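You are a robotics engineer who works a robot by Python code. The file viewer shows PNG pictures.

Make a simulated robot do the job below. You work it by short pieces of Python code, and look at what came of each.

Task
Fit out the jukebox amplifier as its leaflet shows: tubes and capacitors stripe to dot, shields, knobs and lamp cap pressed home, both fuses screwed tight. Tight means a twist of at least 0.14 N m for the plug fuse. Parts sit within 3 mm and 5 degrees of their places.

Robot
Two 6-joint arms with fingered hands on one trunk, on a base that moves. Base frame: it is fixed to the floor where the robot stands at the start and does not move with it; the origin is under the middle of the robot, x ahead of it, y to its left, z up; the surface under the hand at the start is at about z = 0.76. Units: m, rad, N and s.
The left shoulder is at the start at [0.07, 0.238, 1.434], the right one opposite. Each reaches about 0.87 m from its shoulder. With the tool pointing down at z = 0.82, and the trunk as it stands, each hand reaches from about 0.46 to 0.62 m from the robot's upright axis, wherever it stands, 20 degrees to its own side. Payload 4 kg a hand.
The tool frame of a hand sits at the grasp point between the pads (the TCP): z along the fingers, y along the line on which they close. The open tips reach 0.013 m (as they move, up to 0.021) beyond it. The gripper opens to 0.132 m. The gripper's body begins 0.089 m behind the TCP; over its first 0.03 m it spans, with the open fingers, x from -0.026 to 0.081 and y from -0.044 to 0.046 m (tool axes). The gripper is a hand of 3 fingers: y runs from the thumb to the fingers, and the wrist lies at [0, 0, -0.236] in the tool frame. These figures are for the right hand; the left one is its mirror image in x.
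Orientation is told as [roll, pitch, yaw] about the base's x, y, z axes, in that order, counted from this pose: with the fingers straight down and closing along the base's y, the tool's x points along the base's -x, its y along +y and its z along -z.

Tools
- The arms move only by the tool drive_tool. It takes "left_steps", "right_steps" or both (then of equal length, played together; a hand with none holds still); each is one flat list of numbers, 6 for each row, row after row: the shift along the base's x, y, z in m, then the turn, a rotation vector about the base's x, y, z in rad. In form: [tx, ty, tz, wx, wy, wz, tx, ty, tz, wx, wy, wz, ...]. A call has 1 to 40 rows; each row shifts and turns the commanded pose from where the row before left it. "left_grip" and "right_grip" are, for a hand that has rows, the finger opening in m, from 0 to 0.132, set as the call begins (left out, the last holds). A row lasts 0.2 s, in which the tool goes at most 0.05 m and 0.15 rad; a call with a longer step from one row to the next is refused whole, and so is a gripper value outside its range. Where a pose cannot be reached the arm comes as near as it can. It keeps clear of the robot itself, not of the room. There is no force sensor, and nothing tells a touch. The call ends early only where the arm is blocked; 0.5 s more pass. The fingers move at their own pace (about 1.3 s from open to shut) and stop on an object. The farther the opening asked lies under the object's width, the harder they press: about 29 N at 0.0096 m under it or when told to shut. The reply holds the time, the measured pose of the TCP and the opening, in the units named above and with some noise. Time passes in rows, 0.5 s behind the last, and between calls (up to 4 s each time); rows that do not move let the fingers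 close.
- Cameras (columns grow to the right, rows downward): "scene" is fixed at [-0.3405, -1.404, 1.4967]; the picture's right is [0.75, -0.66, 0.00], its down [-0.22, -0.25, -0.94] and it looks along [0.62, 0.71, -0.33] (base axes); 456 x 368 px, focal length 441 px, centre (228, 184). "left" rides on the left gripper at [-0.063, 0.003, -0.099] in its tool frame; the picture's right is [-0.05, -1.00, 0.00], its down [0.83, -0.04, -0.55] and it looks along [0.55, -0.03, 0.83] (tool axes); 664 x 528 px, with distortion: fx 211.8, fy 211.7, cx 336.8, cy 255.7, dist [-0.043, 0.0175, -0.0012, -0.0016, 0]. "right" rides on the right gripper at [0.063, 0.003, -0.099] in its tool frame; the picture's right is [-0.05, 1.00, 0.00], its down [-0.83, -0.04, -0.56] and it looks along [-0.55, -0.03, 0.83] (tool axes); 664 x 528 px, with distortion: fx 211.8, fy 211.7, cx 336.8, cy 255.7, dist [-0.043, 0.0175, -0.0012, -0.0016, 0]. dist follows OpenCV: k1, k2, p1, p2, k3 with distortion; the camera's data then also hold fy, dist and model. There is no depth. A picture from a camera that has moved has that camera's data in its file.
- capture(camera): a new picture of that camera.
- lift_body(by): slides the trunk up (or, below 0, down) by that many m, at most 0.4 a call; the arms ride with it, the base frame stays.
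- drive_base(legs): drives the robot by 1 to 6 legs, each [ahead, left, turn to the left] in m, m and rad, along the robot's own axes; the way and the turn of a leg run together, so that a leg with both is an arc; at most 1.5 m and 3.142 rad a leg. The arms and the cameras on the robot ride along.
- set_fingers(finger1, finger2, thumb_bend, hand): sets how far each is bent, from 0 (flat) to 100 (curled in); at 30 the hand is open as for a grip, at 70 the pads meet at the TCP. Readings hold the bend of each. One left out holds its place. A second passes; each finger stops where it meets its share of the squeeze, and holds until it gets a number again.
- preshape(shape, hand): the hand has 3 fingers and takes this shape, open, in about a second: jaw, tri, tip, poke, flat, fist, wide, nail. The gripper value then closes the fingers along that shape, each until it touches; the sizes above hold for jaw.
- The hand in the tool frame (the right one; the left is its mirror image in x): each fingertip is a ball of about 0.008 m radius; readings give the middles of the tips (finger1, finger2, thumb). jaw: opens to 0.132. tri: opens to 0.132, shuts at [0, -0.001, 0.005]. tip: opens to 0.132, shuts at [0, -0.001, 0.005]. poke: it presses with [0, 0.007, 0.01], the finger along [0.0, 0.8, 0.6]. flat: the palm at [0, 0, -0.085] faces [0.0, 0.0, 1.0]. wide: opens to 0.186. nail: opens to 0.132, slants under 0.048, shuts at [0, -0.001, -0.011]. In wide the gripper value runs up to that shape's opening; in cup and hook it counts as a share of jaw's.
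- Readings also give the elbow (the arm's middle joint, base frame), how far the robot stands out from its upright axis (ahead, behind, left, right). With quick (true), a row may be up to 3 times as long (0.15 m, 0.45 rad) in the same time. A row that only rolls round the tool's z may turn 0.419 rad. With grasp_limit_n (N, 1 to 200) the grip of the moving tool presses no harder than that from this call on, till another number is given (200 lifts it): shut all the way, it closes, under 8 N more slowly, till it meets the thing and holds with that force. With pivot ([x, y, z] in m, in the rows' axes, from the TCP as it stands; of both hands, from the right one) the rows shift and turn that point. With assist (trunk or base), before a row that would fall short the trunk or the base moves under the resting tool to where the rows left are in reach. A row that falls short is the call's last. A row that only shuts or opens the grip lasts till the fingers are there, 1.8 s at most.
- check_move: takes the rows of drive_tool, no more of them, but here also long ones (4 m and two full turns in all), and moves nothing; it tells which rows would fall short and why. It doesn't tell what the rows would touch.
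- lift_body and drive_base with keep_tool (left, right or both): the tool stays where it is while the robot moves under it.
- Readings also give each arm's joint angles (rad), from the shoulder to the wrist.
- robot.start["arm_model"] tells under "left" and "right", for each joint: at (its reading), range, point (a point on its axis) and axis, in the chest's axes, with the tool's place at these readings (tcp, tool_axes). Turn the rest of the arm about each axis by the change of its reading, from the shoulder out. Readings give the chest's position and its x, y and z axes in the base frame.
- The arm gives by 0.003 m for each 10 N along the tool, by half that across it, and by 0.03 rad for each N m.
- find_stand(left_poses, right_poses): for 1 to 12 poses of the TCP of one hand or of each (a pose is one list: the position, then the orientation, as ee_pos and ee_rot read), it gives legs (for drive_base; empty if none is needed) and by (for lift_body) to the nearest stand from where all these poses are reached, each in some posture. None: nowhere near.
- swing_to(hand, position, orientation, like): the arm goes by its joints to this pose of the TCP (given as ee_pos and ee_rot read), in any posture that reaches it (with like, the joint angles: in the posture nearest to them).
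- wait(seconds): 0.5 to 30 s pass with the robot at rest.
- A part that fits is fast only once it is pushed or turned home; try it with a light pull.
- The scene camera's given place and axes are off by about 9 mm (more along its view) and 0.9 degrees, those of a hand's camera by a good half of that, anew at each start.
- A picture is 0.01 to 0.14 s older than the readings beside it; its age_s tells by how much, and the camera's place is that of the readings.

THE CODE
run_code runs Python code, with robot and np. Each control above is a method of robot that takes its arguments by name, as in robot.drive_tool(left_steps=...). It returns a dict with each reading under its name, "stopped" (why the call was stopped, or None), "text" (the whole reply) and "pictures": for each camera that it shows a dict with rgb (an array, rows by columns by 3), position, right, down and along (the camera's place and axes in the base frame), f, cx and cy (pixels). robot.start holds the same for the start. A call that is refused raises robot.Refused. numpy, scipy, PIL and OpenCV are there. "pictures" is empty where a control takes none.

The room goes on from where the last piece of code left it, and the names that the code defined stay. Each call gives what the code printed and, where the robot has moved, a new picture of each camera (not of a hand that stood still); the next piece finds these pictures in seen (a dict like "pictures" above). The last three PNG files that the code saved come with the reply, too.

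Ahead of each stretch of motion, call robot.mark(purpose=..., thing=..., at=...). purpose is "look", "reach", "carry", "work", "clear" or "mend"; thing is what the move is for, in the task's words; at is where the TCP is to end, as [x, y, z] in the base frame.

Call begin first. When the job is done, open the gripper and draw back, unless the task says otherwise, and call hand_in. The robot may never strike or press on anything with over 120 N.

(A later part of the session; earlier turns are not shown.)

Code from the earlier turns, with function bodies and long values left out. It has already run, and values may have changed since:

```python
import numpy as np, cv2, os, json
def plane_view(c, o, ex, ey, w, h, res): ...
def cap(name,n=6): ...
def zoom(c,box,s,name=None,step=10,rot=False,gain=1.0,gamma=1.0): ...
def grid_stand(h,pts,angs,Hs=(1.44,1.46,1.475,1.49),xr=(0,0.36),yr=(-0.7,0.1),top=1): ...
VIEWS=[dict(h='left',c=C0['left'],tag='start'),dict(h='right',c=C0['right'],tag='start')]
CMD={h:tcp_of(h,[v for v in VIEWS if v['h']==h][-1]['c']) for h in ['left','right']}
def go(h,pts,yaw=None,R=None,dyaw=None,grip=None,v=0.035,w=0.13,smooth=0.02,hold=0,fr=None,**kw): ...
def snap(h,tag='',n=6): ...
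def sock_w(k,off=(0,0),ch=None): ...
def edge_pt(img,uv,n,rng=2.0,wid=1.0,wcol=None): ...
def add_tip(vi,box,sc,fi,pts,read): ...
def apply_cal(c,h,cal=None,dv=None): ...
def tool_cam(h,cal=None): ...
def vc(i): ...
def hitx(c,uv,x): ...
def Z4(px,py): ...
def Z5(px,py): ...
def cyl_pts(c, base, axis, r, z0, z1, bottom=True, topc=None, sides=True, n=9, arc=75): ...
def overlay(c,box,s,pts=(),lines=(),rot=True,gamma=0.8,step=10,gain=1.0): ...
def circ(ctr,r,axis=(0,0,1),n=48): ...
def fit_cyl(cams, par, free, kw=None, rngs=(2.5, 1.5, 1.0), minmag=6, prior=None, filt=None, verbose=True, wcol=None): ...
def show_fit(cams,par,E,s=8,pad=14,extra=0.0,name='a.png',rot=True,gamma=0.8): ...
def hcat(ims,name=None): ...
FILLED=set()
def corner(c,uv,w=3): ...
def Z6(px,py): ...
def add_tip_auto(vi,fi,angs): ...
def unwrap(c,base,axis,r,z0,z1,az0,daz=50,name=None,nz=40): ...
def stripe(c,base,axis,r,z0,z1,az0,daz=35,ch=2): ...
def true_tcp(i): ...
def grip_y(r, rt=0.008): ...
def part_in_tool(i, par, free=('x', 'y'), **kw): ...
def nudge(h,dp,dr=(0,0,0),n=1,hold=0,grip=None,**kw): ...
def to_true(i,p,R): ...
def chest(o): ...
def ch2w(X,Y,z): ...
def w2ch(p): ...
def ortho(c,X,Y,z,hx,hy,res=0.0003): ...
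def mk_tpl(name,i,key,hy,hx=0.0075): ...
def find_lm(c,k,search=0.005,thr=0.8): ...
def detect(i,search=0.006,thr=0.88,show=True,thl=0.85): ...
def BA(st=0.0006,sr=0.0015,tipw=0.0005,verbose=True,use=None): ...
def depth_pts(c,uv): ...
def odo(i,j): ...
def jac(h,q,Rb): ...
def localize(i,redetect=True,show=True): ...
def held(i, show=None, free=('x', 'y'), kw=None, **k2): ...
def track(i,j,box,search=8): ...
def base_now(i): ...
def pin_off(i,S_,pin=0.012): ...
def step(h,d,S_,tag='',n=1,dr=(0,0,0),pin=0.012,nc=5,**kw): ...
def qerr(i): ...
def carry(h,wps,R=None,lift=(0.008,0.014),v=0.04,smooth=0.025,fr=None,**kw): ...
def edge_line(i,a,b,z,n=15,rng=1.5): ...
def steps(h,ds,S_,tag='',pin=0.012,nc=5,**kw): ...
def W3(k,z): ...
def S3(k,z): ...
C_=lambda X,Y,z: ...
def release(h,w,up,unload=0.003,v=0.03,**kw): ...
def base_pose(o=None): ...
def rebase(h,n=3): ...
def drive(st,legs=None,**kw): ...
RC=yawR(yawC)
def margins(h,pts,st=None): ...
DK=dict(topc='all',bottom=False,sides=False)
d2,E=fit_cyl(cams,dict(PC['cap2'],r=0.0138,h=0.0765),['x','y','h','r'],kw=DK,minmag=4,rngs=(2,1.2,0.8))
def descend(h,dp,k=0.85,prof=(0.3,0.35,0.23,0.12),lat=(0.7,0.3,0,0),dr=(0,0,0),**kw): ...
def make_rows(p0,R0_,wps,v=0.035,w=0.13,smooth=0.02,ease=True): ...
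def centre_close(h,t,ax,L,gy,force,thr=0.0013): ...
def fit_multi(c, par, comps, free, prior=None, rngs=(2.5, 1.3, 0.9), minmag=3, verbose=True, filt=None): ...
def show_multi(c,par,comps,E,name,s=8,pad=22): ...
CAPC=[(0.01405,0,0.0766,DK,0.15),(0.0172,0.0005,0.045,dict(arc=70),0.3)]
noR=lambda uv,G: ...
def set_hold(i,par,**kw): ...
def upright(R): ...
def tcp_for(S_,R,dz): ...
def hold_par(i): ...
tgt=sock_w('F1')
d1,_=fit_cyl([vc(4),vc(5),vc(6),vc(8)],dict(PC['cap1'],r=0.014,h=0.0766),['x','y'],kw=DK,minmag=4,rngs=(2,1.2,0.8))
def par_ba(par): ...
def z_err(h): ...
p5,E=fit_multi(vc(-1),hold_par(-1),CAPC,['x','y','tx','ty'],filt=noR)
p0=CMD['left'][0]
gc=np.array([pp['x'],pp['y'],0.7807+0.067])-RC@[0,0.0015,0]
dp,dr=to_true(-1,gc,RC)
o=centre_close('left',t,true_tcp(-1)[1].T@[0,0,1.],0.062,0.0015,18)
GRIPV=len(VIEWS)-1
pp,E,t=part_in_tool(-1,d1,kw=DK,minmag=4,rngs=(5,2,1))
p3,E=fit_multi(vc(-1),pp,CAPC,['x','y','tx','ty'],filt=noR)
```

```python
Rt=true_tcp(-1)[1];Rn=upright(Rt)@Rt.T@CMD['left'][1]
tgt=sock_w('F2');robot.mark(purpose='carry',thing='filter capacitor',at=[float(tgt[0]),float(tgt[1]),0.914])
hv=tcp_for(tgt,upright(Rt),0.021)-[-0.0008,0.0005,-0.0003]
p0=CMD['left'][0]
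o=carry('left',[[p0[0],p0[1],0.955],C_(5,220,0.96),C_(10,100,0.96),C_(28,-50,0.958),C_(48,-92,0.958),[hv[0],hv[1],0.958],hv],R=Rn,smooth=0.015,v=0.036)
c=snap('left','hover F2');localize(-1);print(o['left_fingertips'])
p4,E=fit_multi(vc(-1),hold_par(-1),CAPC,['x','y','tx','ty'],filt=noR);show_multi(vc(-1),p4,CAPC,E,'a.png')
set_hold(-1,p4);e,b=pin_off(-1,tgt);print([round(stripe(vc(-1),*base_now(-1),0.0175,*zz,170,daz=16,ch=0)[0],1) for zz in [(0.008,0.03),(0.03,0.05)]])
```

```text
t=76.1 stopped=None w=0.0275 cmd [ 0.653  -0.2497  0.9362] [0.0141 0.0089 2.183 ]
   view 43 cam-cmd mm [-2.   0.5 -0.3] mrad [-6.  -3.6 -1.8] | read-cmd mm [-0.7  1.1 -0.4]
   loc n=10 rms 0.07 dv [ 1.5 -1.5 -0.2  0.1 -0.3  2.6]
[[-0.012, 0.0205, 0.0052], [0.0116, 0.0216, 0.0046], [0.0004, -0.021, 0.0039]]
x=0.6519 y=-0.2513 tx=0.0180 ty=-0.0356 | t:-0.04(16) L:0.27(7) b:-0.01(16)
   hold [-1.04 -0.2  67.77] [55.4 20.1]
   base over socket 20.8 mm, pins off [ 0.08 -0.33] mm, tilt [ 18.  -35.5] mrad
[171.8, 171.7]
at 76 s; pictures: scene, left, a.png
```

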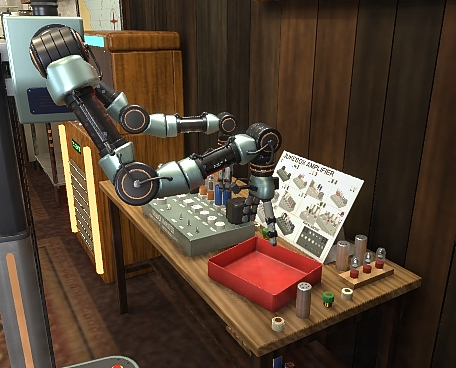

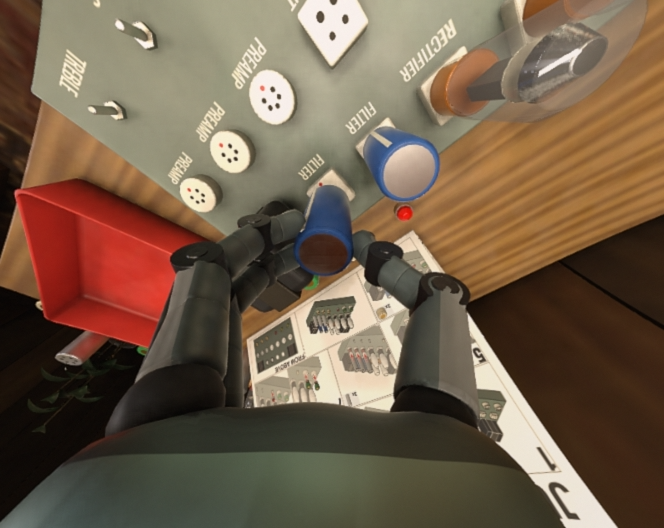

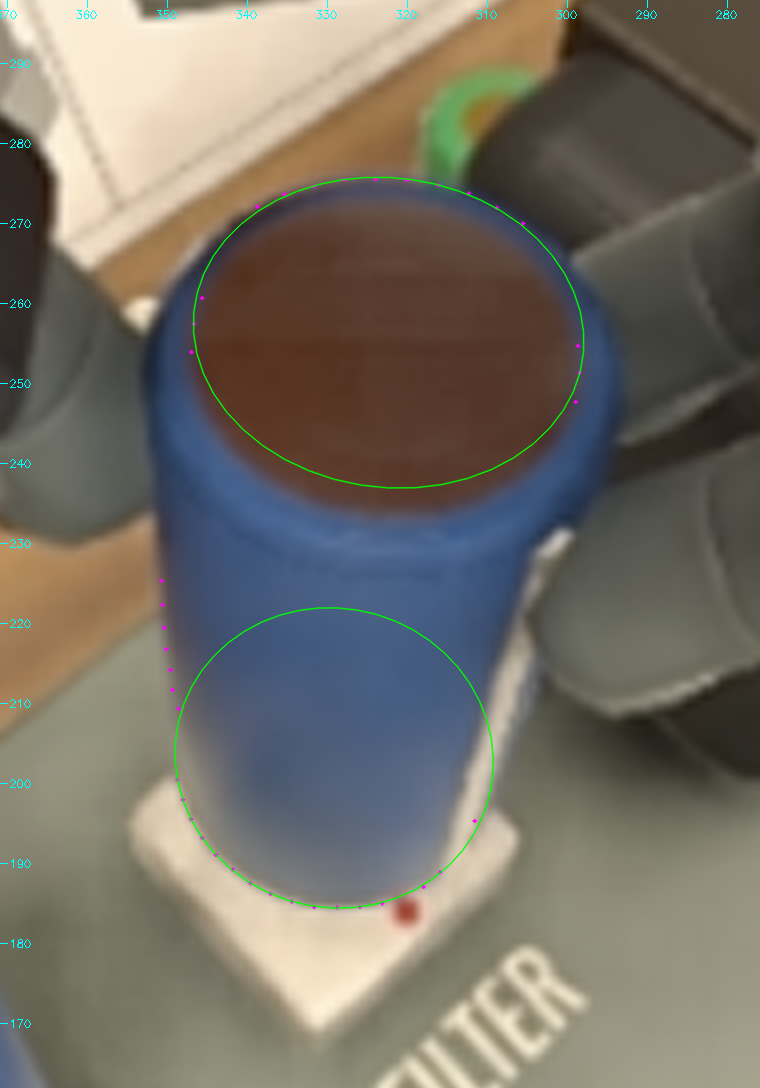

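```python
set_hold(GRIPV,p3)
p4,E=fit_multi(vc(-1),hold_par(-1),CAPC,['x','y','tx','ty'],filt=noR,rngs=(1.3,1.0,0.9));show_multi(vc(-1),p4,CAPC,E,'a.png')
set_hold(-1,p4);e,b=pin_off(-1,tgt)
assert abs(p4['tx'])<0.025 and abs(p4['ty'])<0.025
e,b=steps('left',[[-e[0]*600,-e[1]*600,-4.0],[0,0,-(b[2]-tgt[2])*1e3+14.3+4.0]],tgt)
```

```text
hold [ 0.19 -0.06 67.79] [ 8.  18.9]
x=0.6520 y=-0.2514 tx=0.0049 ty=-0.0117 | t:-0.24(29) L:-0.06(6) b:-0.01(16)
   hold [-0.91 -0.2  67.77] [28.4 17.1]
   base over socket 20.8 mm, pins off [ 0.32 -0.72] mm, tilt [  4.9 -11.7] mrad
t=76.8 stopped=None w=0.0281 cmd [ 0.6528 -0.2493  0.9297] [0.0141 0.0089 2.183 ]
   view 44 cam-cmd mm [ 0.4 -0.  -0.6] mrad [-4.5 -3.1  0.9] | read-cmd mm [-0.3  1.1 -2.3]
   loc n=10 rms 0.07 dv [-0.3  0.  -1.   0.1  0.1  0.3]
   moved [ 0.37  1.52 -7.52] [1.5 0.8 0.3] true-cmd [ 0.09  0.01 -1.6 ] [-4.4 -3.   1.2]
   base over socket 13.2 mm, pins off [0.62 0.92] mm, tilt [  5.7 -13.2] mrad
at 77 s; pictures: scene, left, a.png
```

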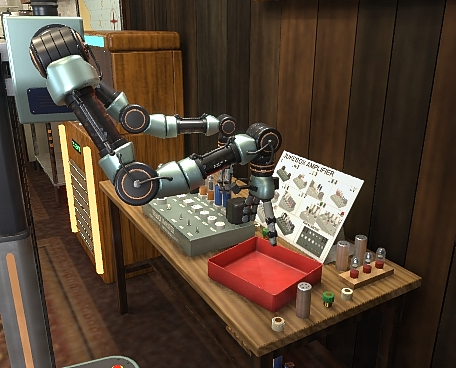

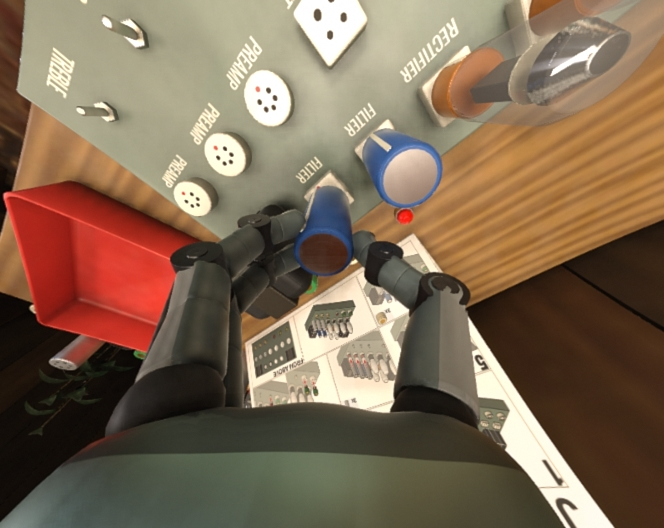

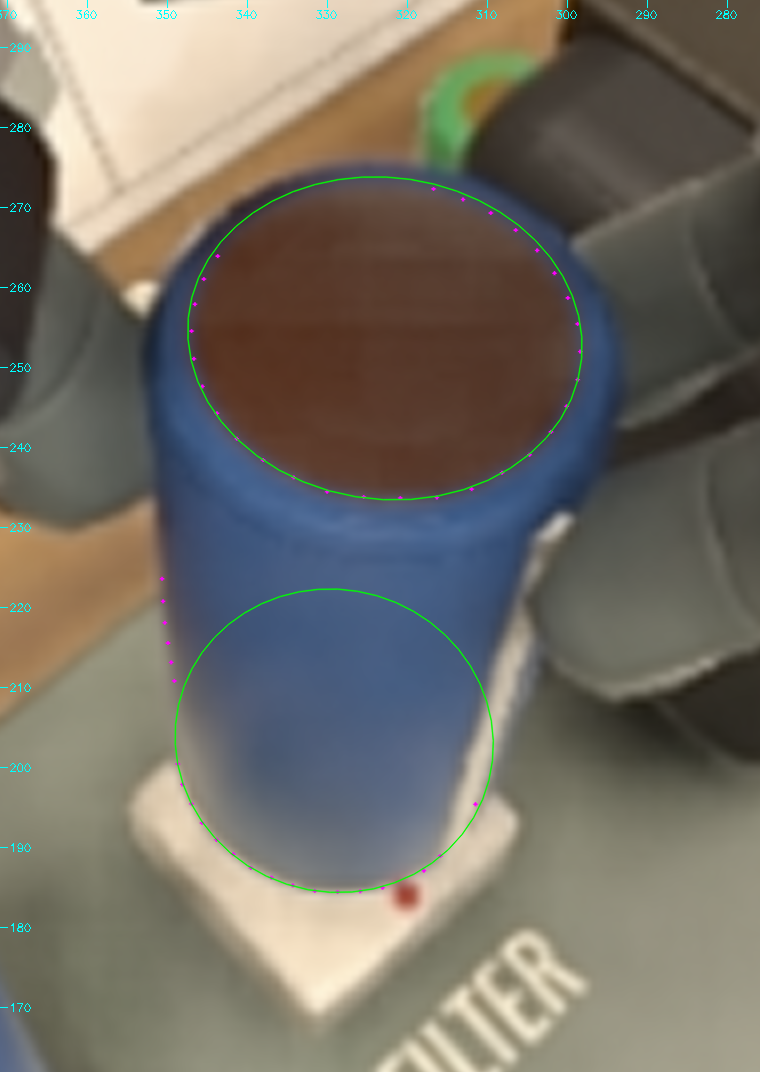

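```python
z0_=z_err('left')
e,b=steps('left',[[-e[0]*900,-e[1]*900,-1.3],[0,0,-2.5],[0,0,-2.0]],tgt)
p5,E=fit_multi(vc(-1),hold_par(-1),CAPC,['x','y','tx','ty'],filt=noR,rngs=(1.3,1,0.9));print((par_ba(p5)[0]-tgt)*1e3,track(43,-1,(300,232,345,272)))
if z_err('left')-z0_<0.002 and b[2]-tgt[2]<0.0095:
    robot.mark(purpose='work',thing='filter capacitor',at=[0.653,-0.249,0.914])
    d=(b[2]-tgt[2])*1e3+5.5
    e,b=steps('left',[[0,0,-d/3]]*3,tgt)
p5,E=fit_multi(vc(-1),hold_par(-1),CAPC,['x','y','tx','ty'],filt=noR,rngs=(1.5,1,0.9));show_multi(vc(-1),p5,CAPC,E,'a.png');print((par_ba(p5)[0]-tgt)*1e3,track(43,-1,(300,232,345,272)))
```

```text
t=77.8 stopped=None w=0.0281 cmd [ 0.6523 -0.2501  0.9239] [0.0141 0.0089 2.183 ]
   view 45 cam-cmd mm [-0.8  1.2  2.2] mrad [-4.9 -5.3  1.7] | read-cmd mm [-0.6  1.2  1.4]
   loc n=10 rms 0.07 dv [-0.2 -1.  -0.9 -0.  -0.2 -0.3]
   moved [-1.64 -0.6  -2.93] [-0.5 -2.4  0.2] true-cmd [-0.99  0.24  1.27] [-5.  -5.5  1.3]
   base over socket 10.3 mm, pins off [-0.83  0.28] mm, tilt [  3.3 -12.7] mrad
x=0.6514 y=-0.2508 tx=-0.0068 ty=-0.0072 | t:-0.21(34) L:0.01(7) b:-0.01(18)
[-0.20876981 -0.30487472 10.30972532] [ 0.   -0.17  0.92]
x=0.6514 y=-0.2508 tx=-0.0074 ty=-0.0076 | t:-0.19(34) L:0.03(7) b:0.00(18)
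[-0.18857185 -0.29135997 10.30972532] [ 0.   -0.17  0.92]
at 78 s; pictures: scene, a.png
```

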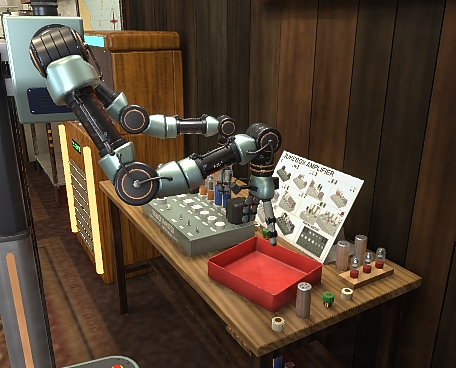

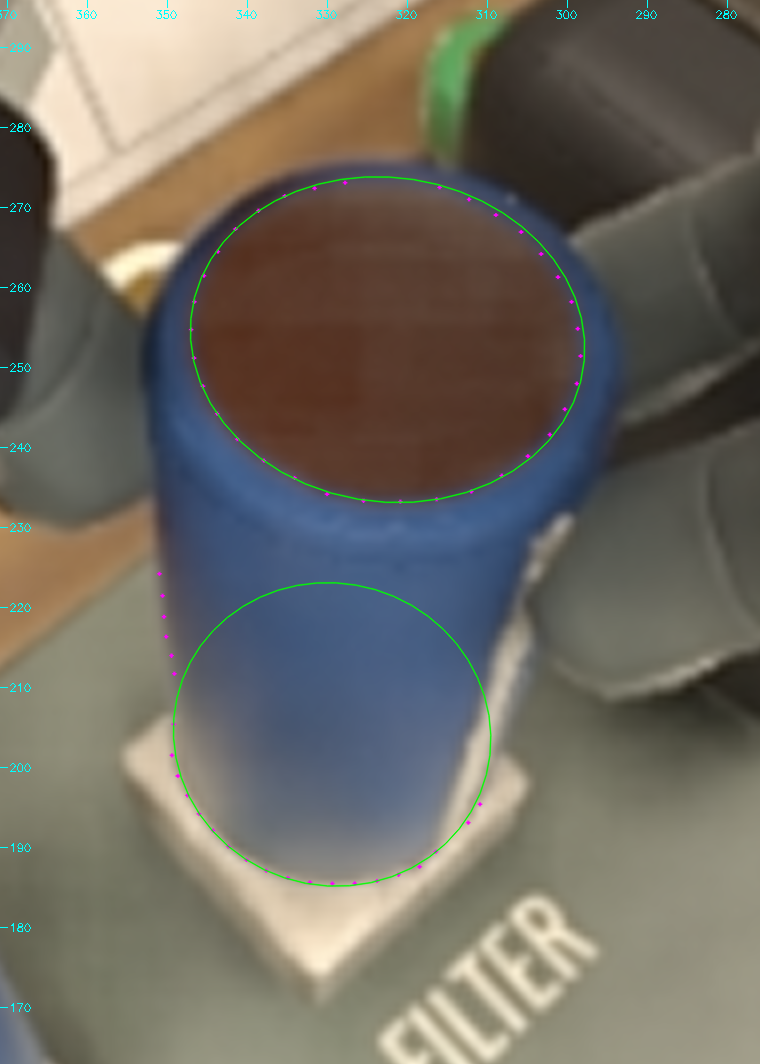

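```python
e,b=steps('left',[[0.4,0,-3.0]],tgt)
p5,E=fit_multi(vc(-1),hold_par(-1),CAPC,['x','y','tx','ty'],filt=noR,rngs=(1.5,1,0.9));print((par_ba(p5)[0]-tgt)*1e3,track(43,-1,(300,232,345,272)))
```

```text
t=78.2 stopped=None w=0.0280 cmd [ 0.6527 -0.2501  0.9209] [0.0141 0.0089 2.183 ]
   view 46 cam-cmd mm [-1.9  1.2  3. ] mrad [-5.4 -7.7  2.5] | read-cmd mm [-0.1  0.5  3.1]
   loc n=10 rms 0.08 dv [ 1.  -1.4 -0.2 -0.1  0.3  0.1]
   moved [ 0.5  -0.5  -1.51] [-0.5 -1.9  1.3] true-cmd [-0.89 -0.26  2.76] [-5.5 -7.4  2.6]
   base over socket 8.8 mm, pins off [-0.17 -0.26] mm, tilt [  1.4 -12.2] mrad
x=0.6517 y=-0.2509 tx=-0.0022 ty=-0.0144 | t:-0.25(34) L:0.03(7) b:-0.04(18)
[ 0.1112271  -0.420044    8.79565467] [-0.17  0.17  0.93]
at 78 s; pictures: scene
```

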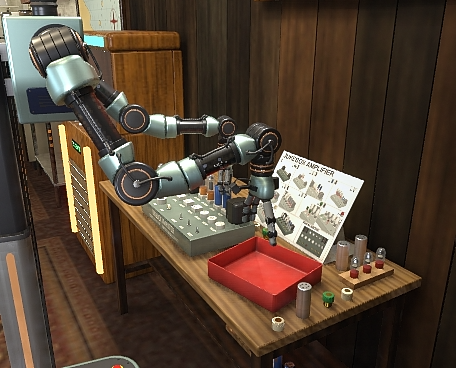

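```python
robot.mark(purpose='work',thing='filter capacitor',at=[0.653,-0.249,0.914])
e,b=steps('left',[[0.0,0.3,-3.0]],tgt)
p5,E=fit_multi(vc(-1),hold_par(-1),CAPC,['x','y','tx','ty'],filt=noR,rngs=(1.5,1,0.9));print((par_ba(p5)[0]-tgt)*1e3,track(43,-1,(300,232,345,272)))
hcat([zoom(VIEWS[i]['c'],(230,150,400,320),4,None,rot=True,gamma=0.7) for i in (44,-1)],'a.png');
```

```text
t=78.7 stopped=None w=0.0281 cmd [ 0.6527 -0.2498  0.9179] [0.0141 0.0089 2.183 ]
   view 47 cam-cmd mm [-1.6  0.4  3. ] mrad [-4.2 -5.9  2.8] | read-cmd mm [-1.   0.8  1.8]
   loc n=9 rms 0.08 dv [ 0.7 -1.  -0.6 -0.2 -0.2  0.2]
   moved [ 0.03  0.02 -3.43] [1.1 1.3 0.4] true-cmd [-0.86 -0.54  2.32] [-4.4 -6.1  3. ]
   base over socket 5.4 mm, pins off [-0.24 -0.16] mm, tilt [  2.7 -13.3] mrad
x=0.6519 y=-0.2510 tx=-0.0035 ty=-0.0143 | t:-0.18(33) L:-0.06(8) b:-0.01(18)
[ 0.23055612 -0.51251908  5.36448928] [-0.17  0.33  0.92]
at 79 s; pictures: scene, left, a.png
```

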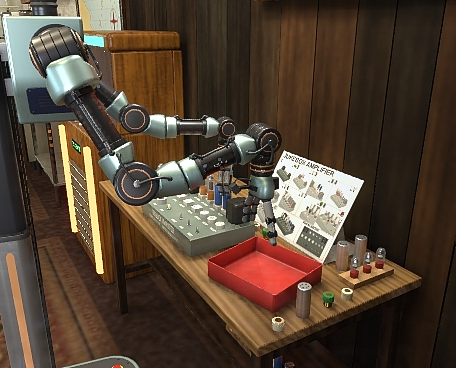

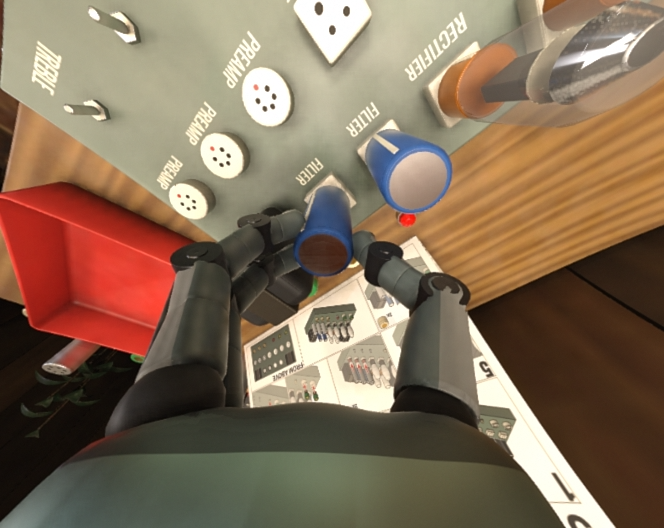

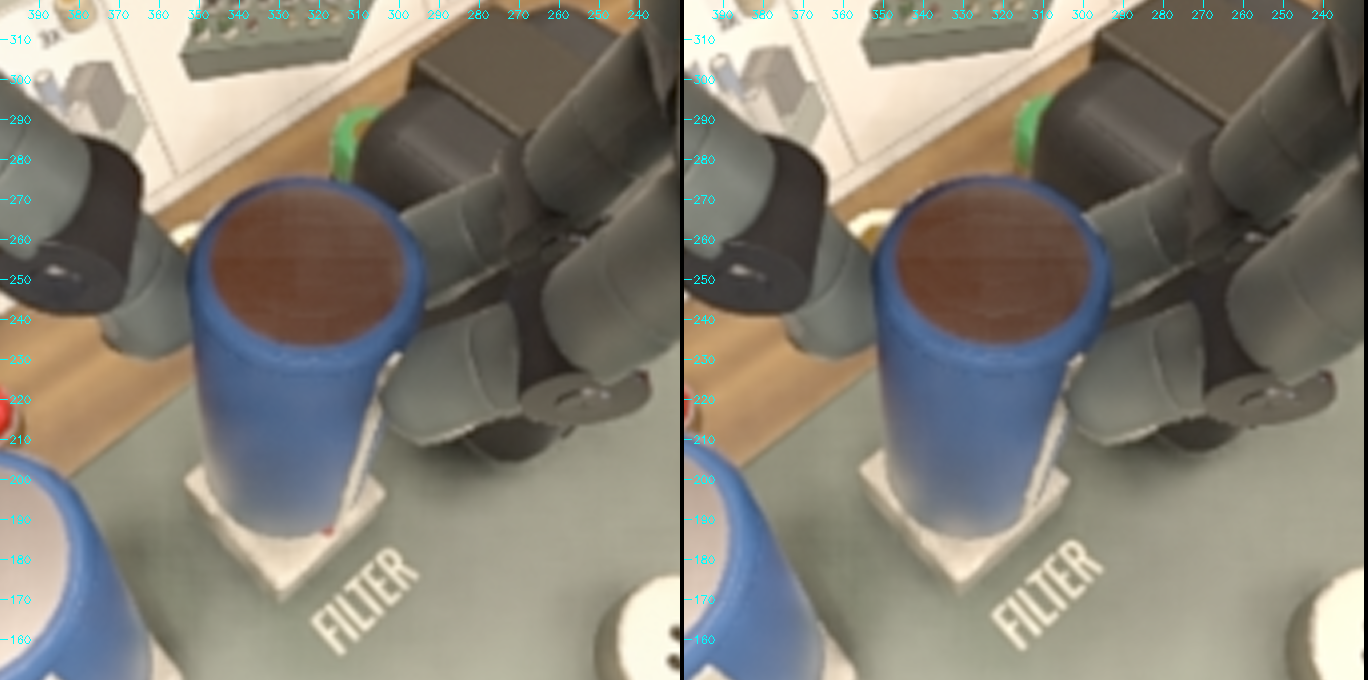

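```python
e,b=steps('left',[[0,0,-3.4]]*3,tgt)
p5,E=fit_multi(vc(-1),hold_par(-1),CAPC,['x','y','tx','ty'],filt=noR,rngs=(1.5,1,0.9));print((par_ba(p5)[0]-tgt)*1e3,track(43,-1,(300,232,345,272)))
f1,_=fit_cyl([vc(i) for i in (43,44,47,-1)],dict(x=sock_w('F1')[0],y=sock_w('F1')[1],z0=0.8471,h=0.0766,r=0.01405),['x','y','z0'],kw=DK);print(sock_w('F1'))
```

```text
t=79.8 stopped=None w=0.0287 cmd [ 0.6527 -0.2498  0.9077] [0.0141 0.0089 2.183 ]
   view 48 cam-cmd mm [ 1.6 -1.5  6. ] mrad [-6.7 -8.2  4.5] | read-cmd mm [0.9 0.6 5.7]
   loc n=9 rms 0.09 dv [-0.8 -0.1 -0.2  0.2 -0.1  0.1]
   moved [ 1.72 -1.06 -6.79] [-2.2 -2.2  1.6] true-cmd [ 0.86 -1.6   5.74] [-6.5 -8.3  4.7]
   base over socket -1.4 mm, pins off [ 1.66 -1.39] mm, tilt [  0.5 -11.1] mrad
x=0.6522 y=-0.2512 tx=0.0205 ty=-0.0321 | t:-0.02(35) L:0.07(7) b:-0.04(17)
[ 0.5643217  -0.69506433 -1.42070196] [-0.17  1.33  0.86]
x=0.6608(0.1) y=-0.1910(0.0) z0=0.8513(0.2) n [26, 28, 26, 23] mad 0.27
[ 0.66191663 -0.19125862  0.84710109]
at 80 s; pictures: scene, left
```

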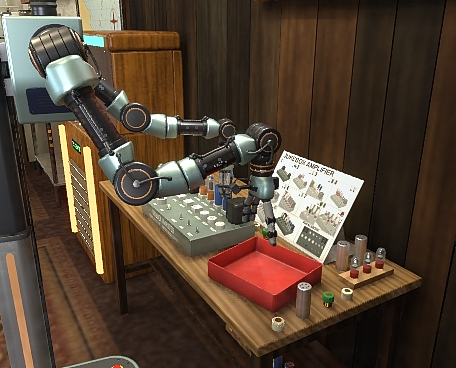

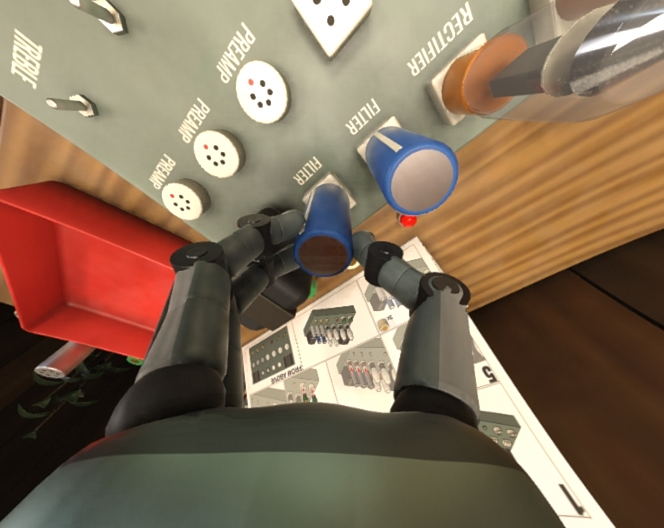

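```python
cams=[vc(i) for i in (43,44,47,48)]
f1,E=fit_cyl(cams,dict(x=sock_w('F1')[0],y=sock_w('F1')[1],z0=0.8471,h=0.0766,r=0.01405),['x','y','z0','r'],kw=DK,rngs=(1.2,1,0.8))
show_fit(cams[::3],f1,E[::3],name='a.png',s=7,pad=20)
f1b,E=fit_multi(vc(48),f1,[(0.01405,0,0.0766,DK,0.15),(0.0172,0.0005,0.065,dict(arc=70),0.3)],['x','y','z0','tx','ty'],rngs=(1.5,1,0.8));print(sock_w('F1'))
```

```text
x=0.6621(0.5) y=-0.1911(0.1) z0=0.8480(1.3) r=0.0144(0.2) n [17, 19, 20, 19] mad 0.24
x=0.6618 y=-0.1913 z0=0.8507 tx=-0.0111 ty=0.0015 | t:0.03(25) L:-0.27(6) R:0.00(6) b:0.05(18)
[ 0.66191663 -0.19125862  0.84710109]
at 80 s; pictures: a.png
```

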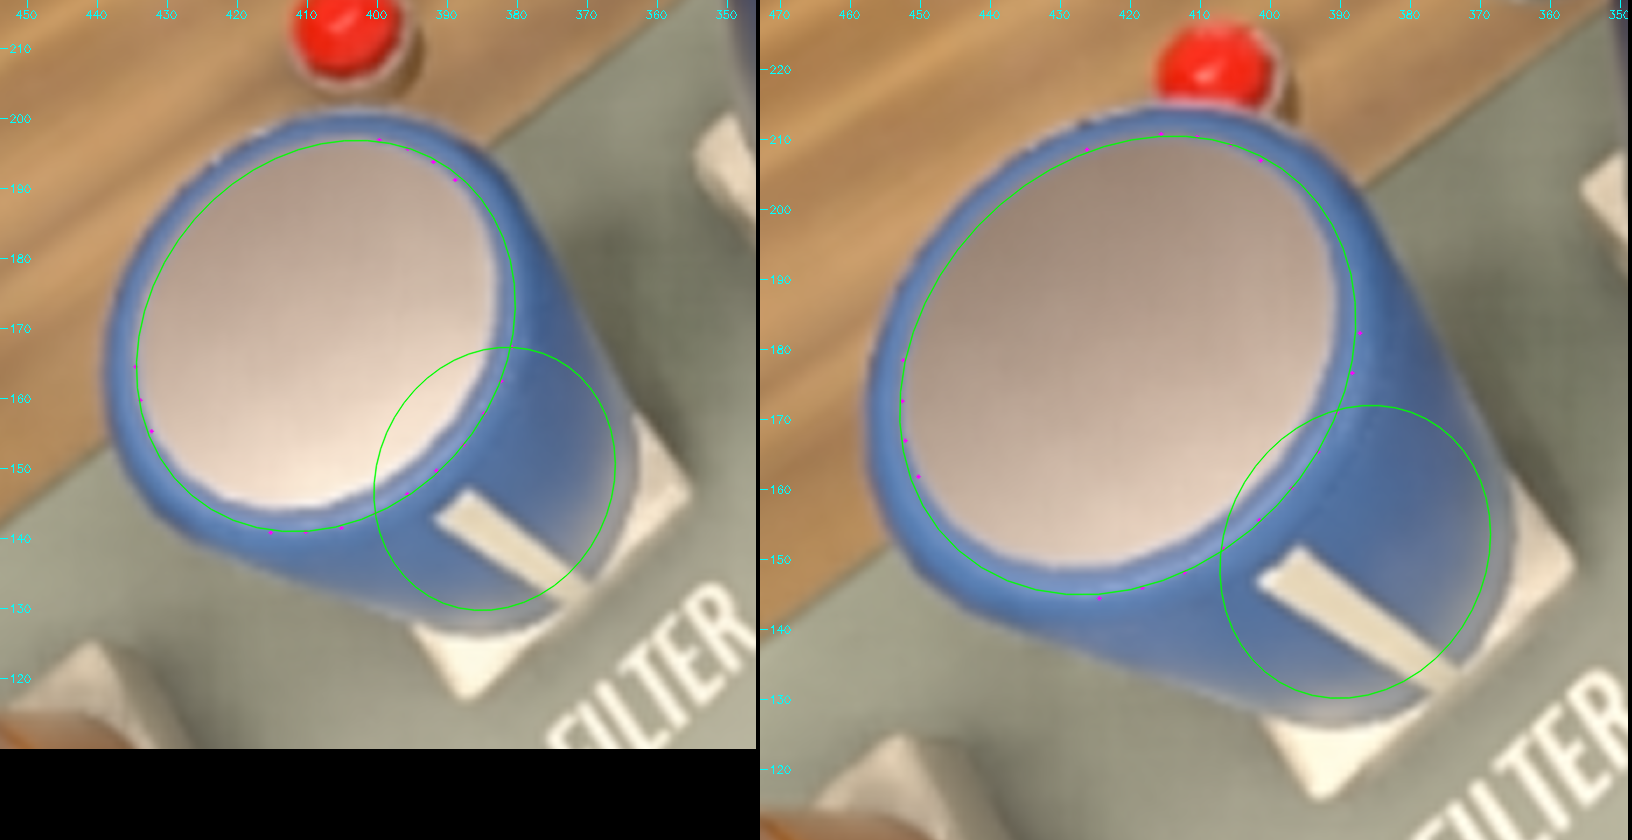

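```python
cams=[vc(i) for i in (43,44,45,47,48)]
f1,E=fit_cyl(cams,dict(x=sock_w('F1')[0]+0.0012,y=sock_w('F1')[1]+0.0002,z0=0.8471,h=0.0766,r=0.01405),['x','y','z0'],kw=DK,rngs=(2,1.2,0.8),wcol=(-1,0,0))
f1r,E=fit_cyl(cams,f1,['x','y','z0','r'],kw=DK,rngs=(1.2,0.8),wcol=(-1,0,0))
show_fit(cams[::4],f1,E[::4],name='a.png',s=7,pad=20)
for i in (6,8,32,41):
    par=d2 if i in(6,8,32) else d1
    fit_cyl([vc(i)],par,['x','y','r'],kw=DK,rngs=(2,1.2,0.8),wcol=(-1,0,0))
```

```text
x=0.6641(0.0) y=-0.1913(0.0) z0=0.8461(0.1) n [36, 36, 36, 36, 36] mad 0.10
x=0.6639(0.3) y=-0.1913(0.0) z0=0.8467(0.6) r=0.0140(0.1) n [36, 36, 36, 36, 36] mad 0.10
x=0.5527(0.1) y=0.2825(0.1) r=0.0141(0.0) n [36] mad 0.01
x=0.5528(0.0) y=0.2827(0.0) r=0.0140(0.0) n [29] mad 0.10
x=0.5529(0.0) y=0.2825(0.0) r=0.0140(0.0) n [36] mad 0.10
x=0.6784(0.0) y=0.1872(0.0) r=0.0140(0.0) n [36] mad 0.10
at 80 s; pictures: a.png
```

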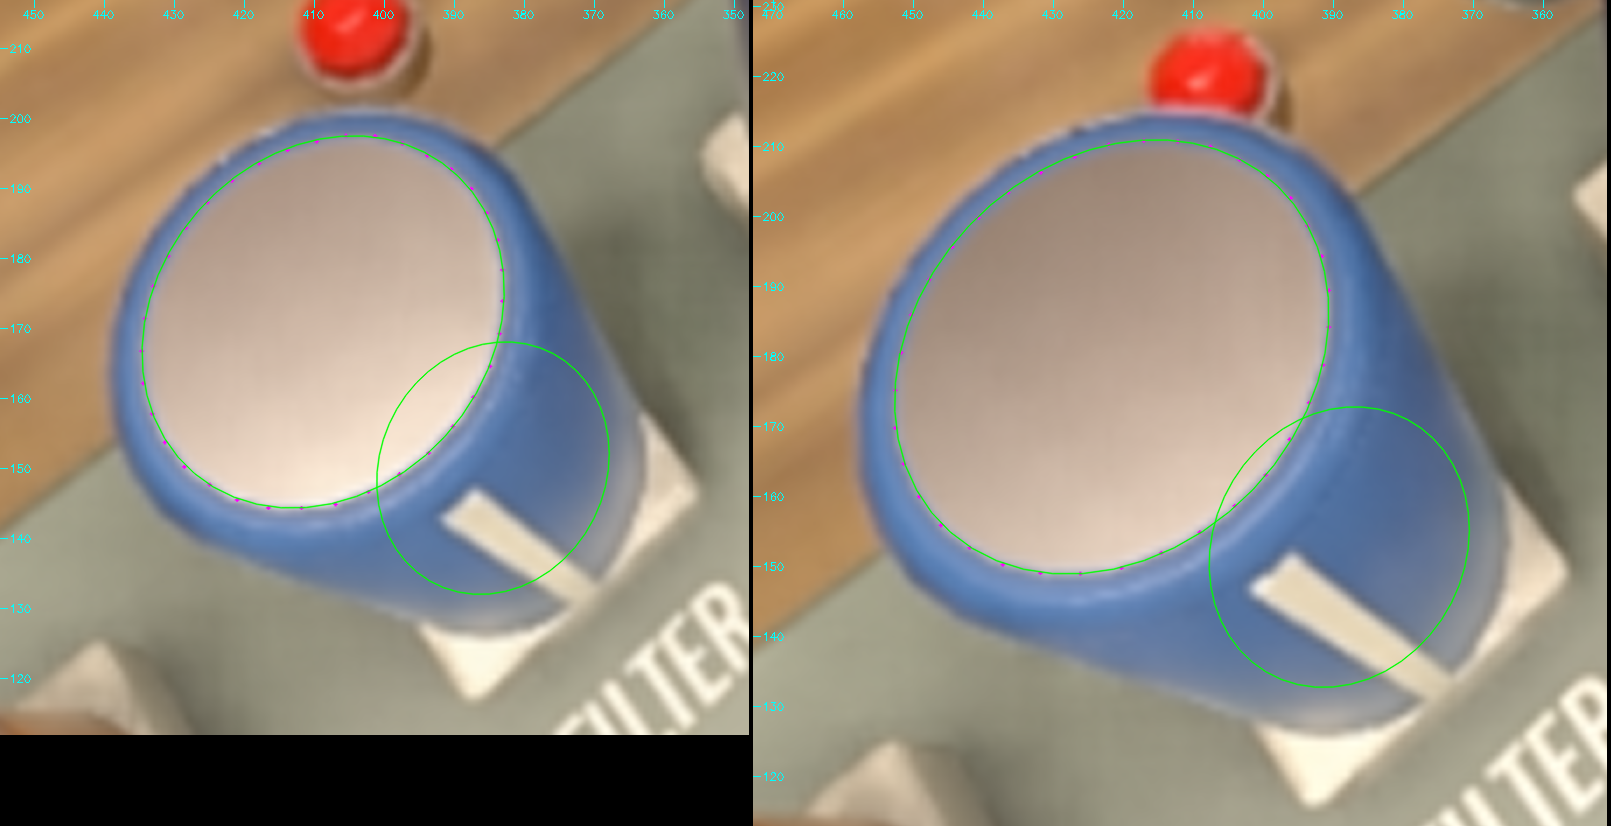

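```python
e,b=steps('left',[[-0.3,0.6,5.5]],tgt)
dd,E=fit_cyl([vc(-1)],dict(x=tgt[0],y=tgt[1],z0=0.8468,h=0.0766,r=0.014),['x','y'],kw=DK,rngs=(4,2,1),wcol=(-1,0,1));print(tgt)
show_fit([vc(-1)],dd,E,name='a.png',s=7,pad=20);
```

```text
t=80.2 stopped=None w=0.0287 cmd [ 0.6524 -0.2492  0.9132] [0.0141 0.0089 2.183 ]
   view 49 cam-cmd mm [-0.3  1.2  1.5] mrad [-6.5 -4.4  3.6] | read-cmd mm [ 0.3 -0.5  0.7]
   loc n=9 rms 0.08 dv [ 0.5 -2.  -0.9  0.2 -1.1  1.4]
   moved [-0.92  1.41  0.38] [0.2 2.8 0.4] true-cmd [ 0.24 -0.79  0.61] [-6.3 -5.6  5. ]
   base over socket -1.0 mm, pins off [0.52 0.03] mm, tilt [  3.3 -11.3] mrad
x=0.6523(0.1) y=-0.2514(0.1) n [30] mad 0.17
[ 0.65163593 -0.25050799  0.84710109]
at 80 s; pictures: scene, a.png
```

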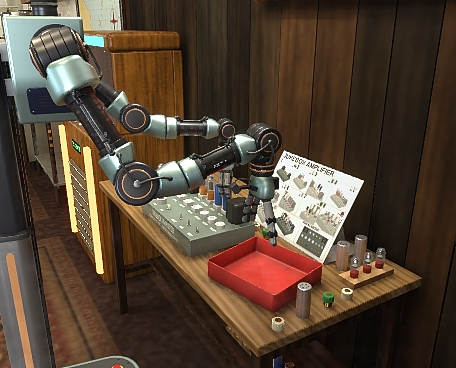

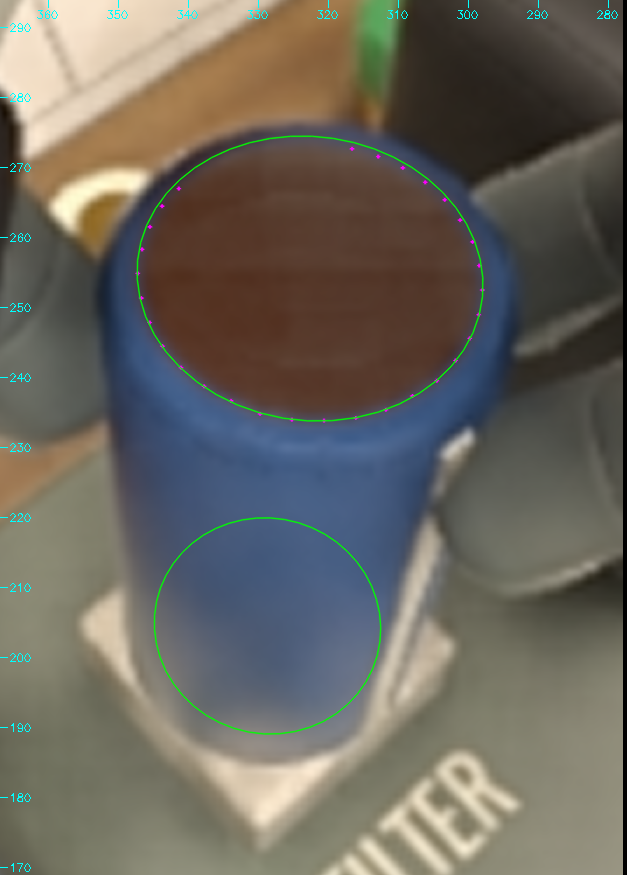

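```python
FILLED.add('F2')
def side_view(c,b,zmax,w=0.035,res=0.0002):
    d=c['position']-b;d[2]=0;d/=np.linalg.norm(d);e=np.cross([0,0,1.],d)
    im=np.clip(plane_view(c,b+[0,0,zmax]-e*w,e,[0,0,-1],2*w,zmax+0.02,res),0,255).astype(np.uint8).copy()
    for z in np.arange(0,zmax,0.01): r_=int((zmax-z)/res);cv2.line(im,(0,r_),(10,r_),(0,255,255));cv2.putText(im,'%d'%round(z*1e3),(12,r_+4),0,0.4,(0,255,255))
    for x in (-0.023,0.023): cv2.line(im,(int((w+x)/res),0),(int((w+x)/res),im.shape[0]),(0,255,0))
    return im
hcat([side_view(vc(4),np.array(W3('o_fr',0.7807)),0.15),side_view(vc(4),np.array(W3('o2l',0.7807)),0.15),side_view(vc(6),np.array(W3('o_br',0.7807)),0.15),side_view(vc(32),np.array(W3('o3l',0.7807)),0.15)],'a.png')
pO=[W3(k,z) for k in ('o_fr','o3l','o2l','o_br') for z in (0.858,0.955)]+[S3('O4',0.92),S3('O4',0.99),S3('O3',0.99),S3('O2',0.99),S3('O1',0.99),C_(-20,250,0.96)]
grid_stand('left',pO,np.arange(-0.85,-0.49,0.05),Hs=(1.432,),xr=(-0.15,0.3),yr=(-0.2,0.3))
grid_stand('left',pO,np.arange(-0.85,-0.49,0.1),Hs=(1.46,1.49),xr=(-0.15,0.3),yr=(-0.2,0.3))
```

```text
[ 0.093 -0.85   0.04   0.195  1.432] [0.43 0.28 0.31 0.09 0.34 0.21 0.21 0.36 0.12 0.23 0.19 0.12 0.1  0.22]
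[ 0.116 -0.8    0.02   0.16   1.432] [0.4  0.24 0.31 0.12 0.33 0.23 0.14 0.32 0.14 0.24 0.19 0.13 0.12 0.24]
[ 0.11  -0.75   0.02   0.125  1.432] [0.38 0.21 0.3  0.11 0.32 0.24 0.13 0.31 0.2  0.2  0.17 0.11 0.11 0.25]
[ 0.101 -0.7    0.02   0.095  1.432] [0.38 0.2  0.31 0.13 0.31 0.25 0.1  0.3  0.18 0.15 0.15 0.1  0.11 0.25]
[ 0.087 -0.65   0.025  0.065  1.432] [0.37 0.19 0.31 0.14 0.3  0.26 0.1  0.3  0.12 0.1  0.13 0.09 0.1  0.25]
[ 0.059 -0.6    0.03   0.01   1.432] [0.32 0.06 0.29 0.09 0.28 0.24 0.09 0.3  0.1  0.08 0.09 0.07 0.12 0.29]
[ 0.016 -0.55   0.035 -0.01   1.432] [0.33 0.11 0.3  0.13 0.26 0.26 0.03 0.29 0.04 0.02 0.08 0.06 0.1  0.28]
[-0.033 -0.5    0.045 -0.045  1.432] [ 0.32  0.06  0.3   0.13  0.25  0.26  0.01  0.29 -0.   -0.03  0.06  0.05  0.11  0.29]
[ 0.16  -0.85   0.065  0.16   1.49 ] [0.45 0.31 0.35 0.16 0.34 0.23 0.18 0.36 0.17 0.17 0.26 0.23 0.24 0.39]
[ 0.137 -0.75   0.04   0.115  1.46 ] [0.41 0.25 0.32 0.14 0.32 0.24 0.14 0.33 0.17 0.14 0.21 0.16 0.17 0.31]
[ 0.083 -0.65   0.04   0.035  1.46 ] [0.36 0.16 0.31 0.12 0.28 0.24 0.09 0.31 0.11 0.08 0.16 0.14 0.18 0.36]
[ 0.029 -0.55   0.085 -0.075  1.49 ] [0.32 0.03 0.3  0.09 0.22 0.21 0.09 0.32 0.07 0.03 0.18 0.21 0.33 0.32]
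at 80 s; pictures: a.png
```

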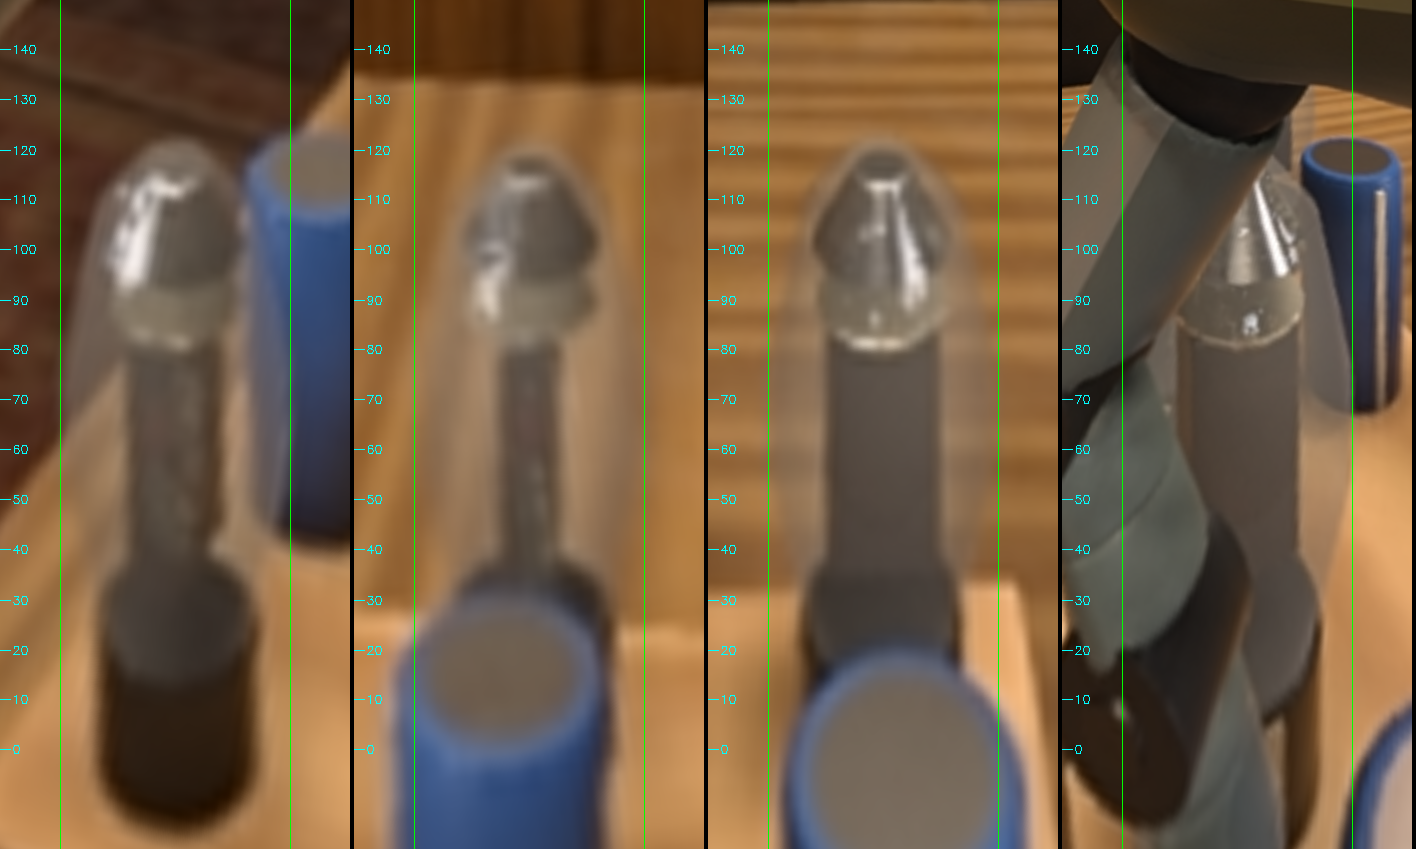

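```python
robot.mark(purpose='clear',thing='filter capacitor',at=[0.652,-0.25,0.97])
nudge('left',[0,0,0],grip=0.044)
go('left',[CMD['left'][0]+[0,0,0.056]],v=0.03)
robot.mark(purpose='reach',thing='output tube',at=[0.540,0.211,0.854])
o=drive((0.02,0.125,-0.75))
rebase('left',5);c=snap('right','stand O',4);localize(-1)
cs=cap('scene',10);zoom(cs,(130,140,290,260),7,'a.png')
zoom(VIEWS[-2]['c'],(200,120,560,380),3.6,'b.png',rot=True,gamma=0.8);
```

```text
t=81.4 stopped=None w=0.0442 cmd [ 0.6524 -0.2492  0.9132] [0.0141 0.0089 2.183 ]
t=82.5 stopped=None w=0.0444 cmd [ 0.6524 -0.2492  0.9692] [0.0141 0.0089 2.183 ]
85.1 None [ 0.0247  0.1354 -0.769 ] [0.0242, 0.1321, 1.435]
   view 50 cam-cmd mm [-0.1  2.  -0.1] mrad [-2.4  1.1  3.2] | read-cmd mm [-0.1  3.4 -0.1]
   loc n=14 rms 0.09 dv [ 0.2 -0.  -0.  -1.1 -0.3  0.7]
    left [ 0.5454 -0.186   0.969 ] [0.0156 0.0122 1.7629]
   view 51 cam-cmd mm [-2.6  3.3  0.5] mrad [ 0.4 -1.2 -0.3] | read-cmd mm [-3.5  4.2  1. ]
   loc n=3 rms 0.06 dv [-0.2 -0.2 -0.3 -0.4  0.2 -0.2]
at 85 s; pictures: scene, right, left, a.png, b.png
```

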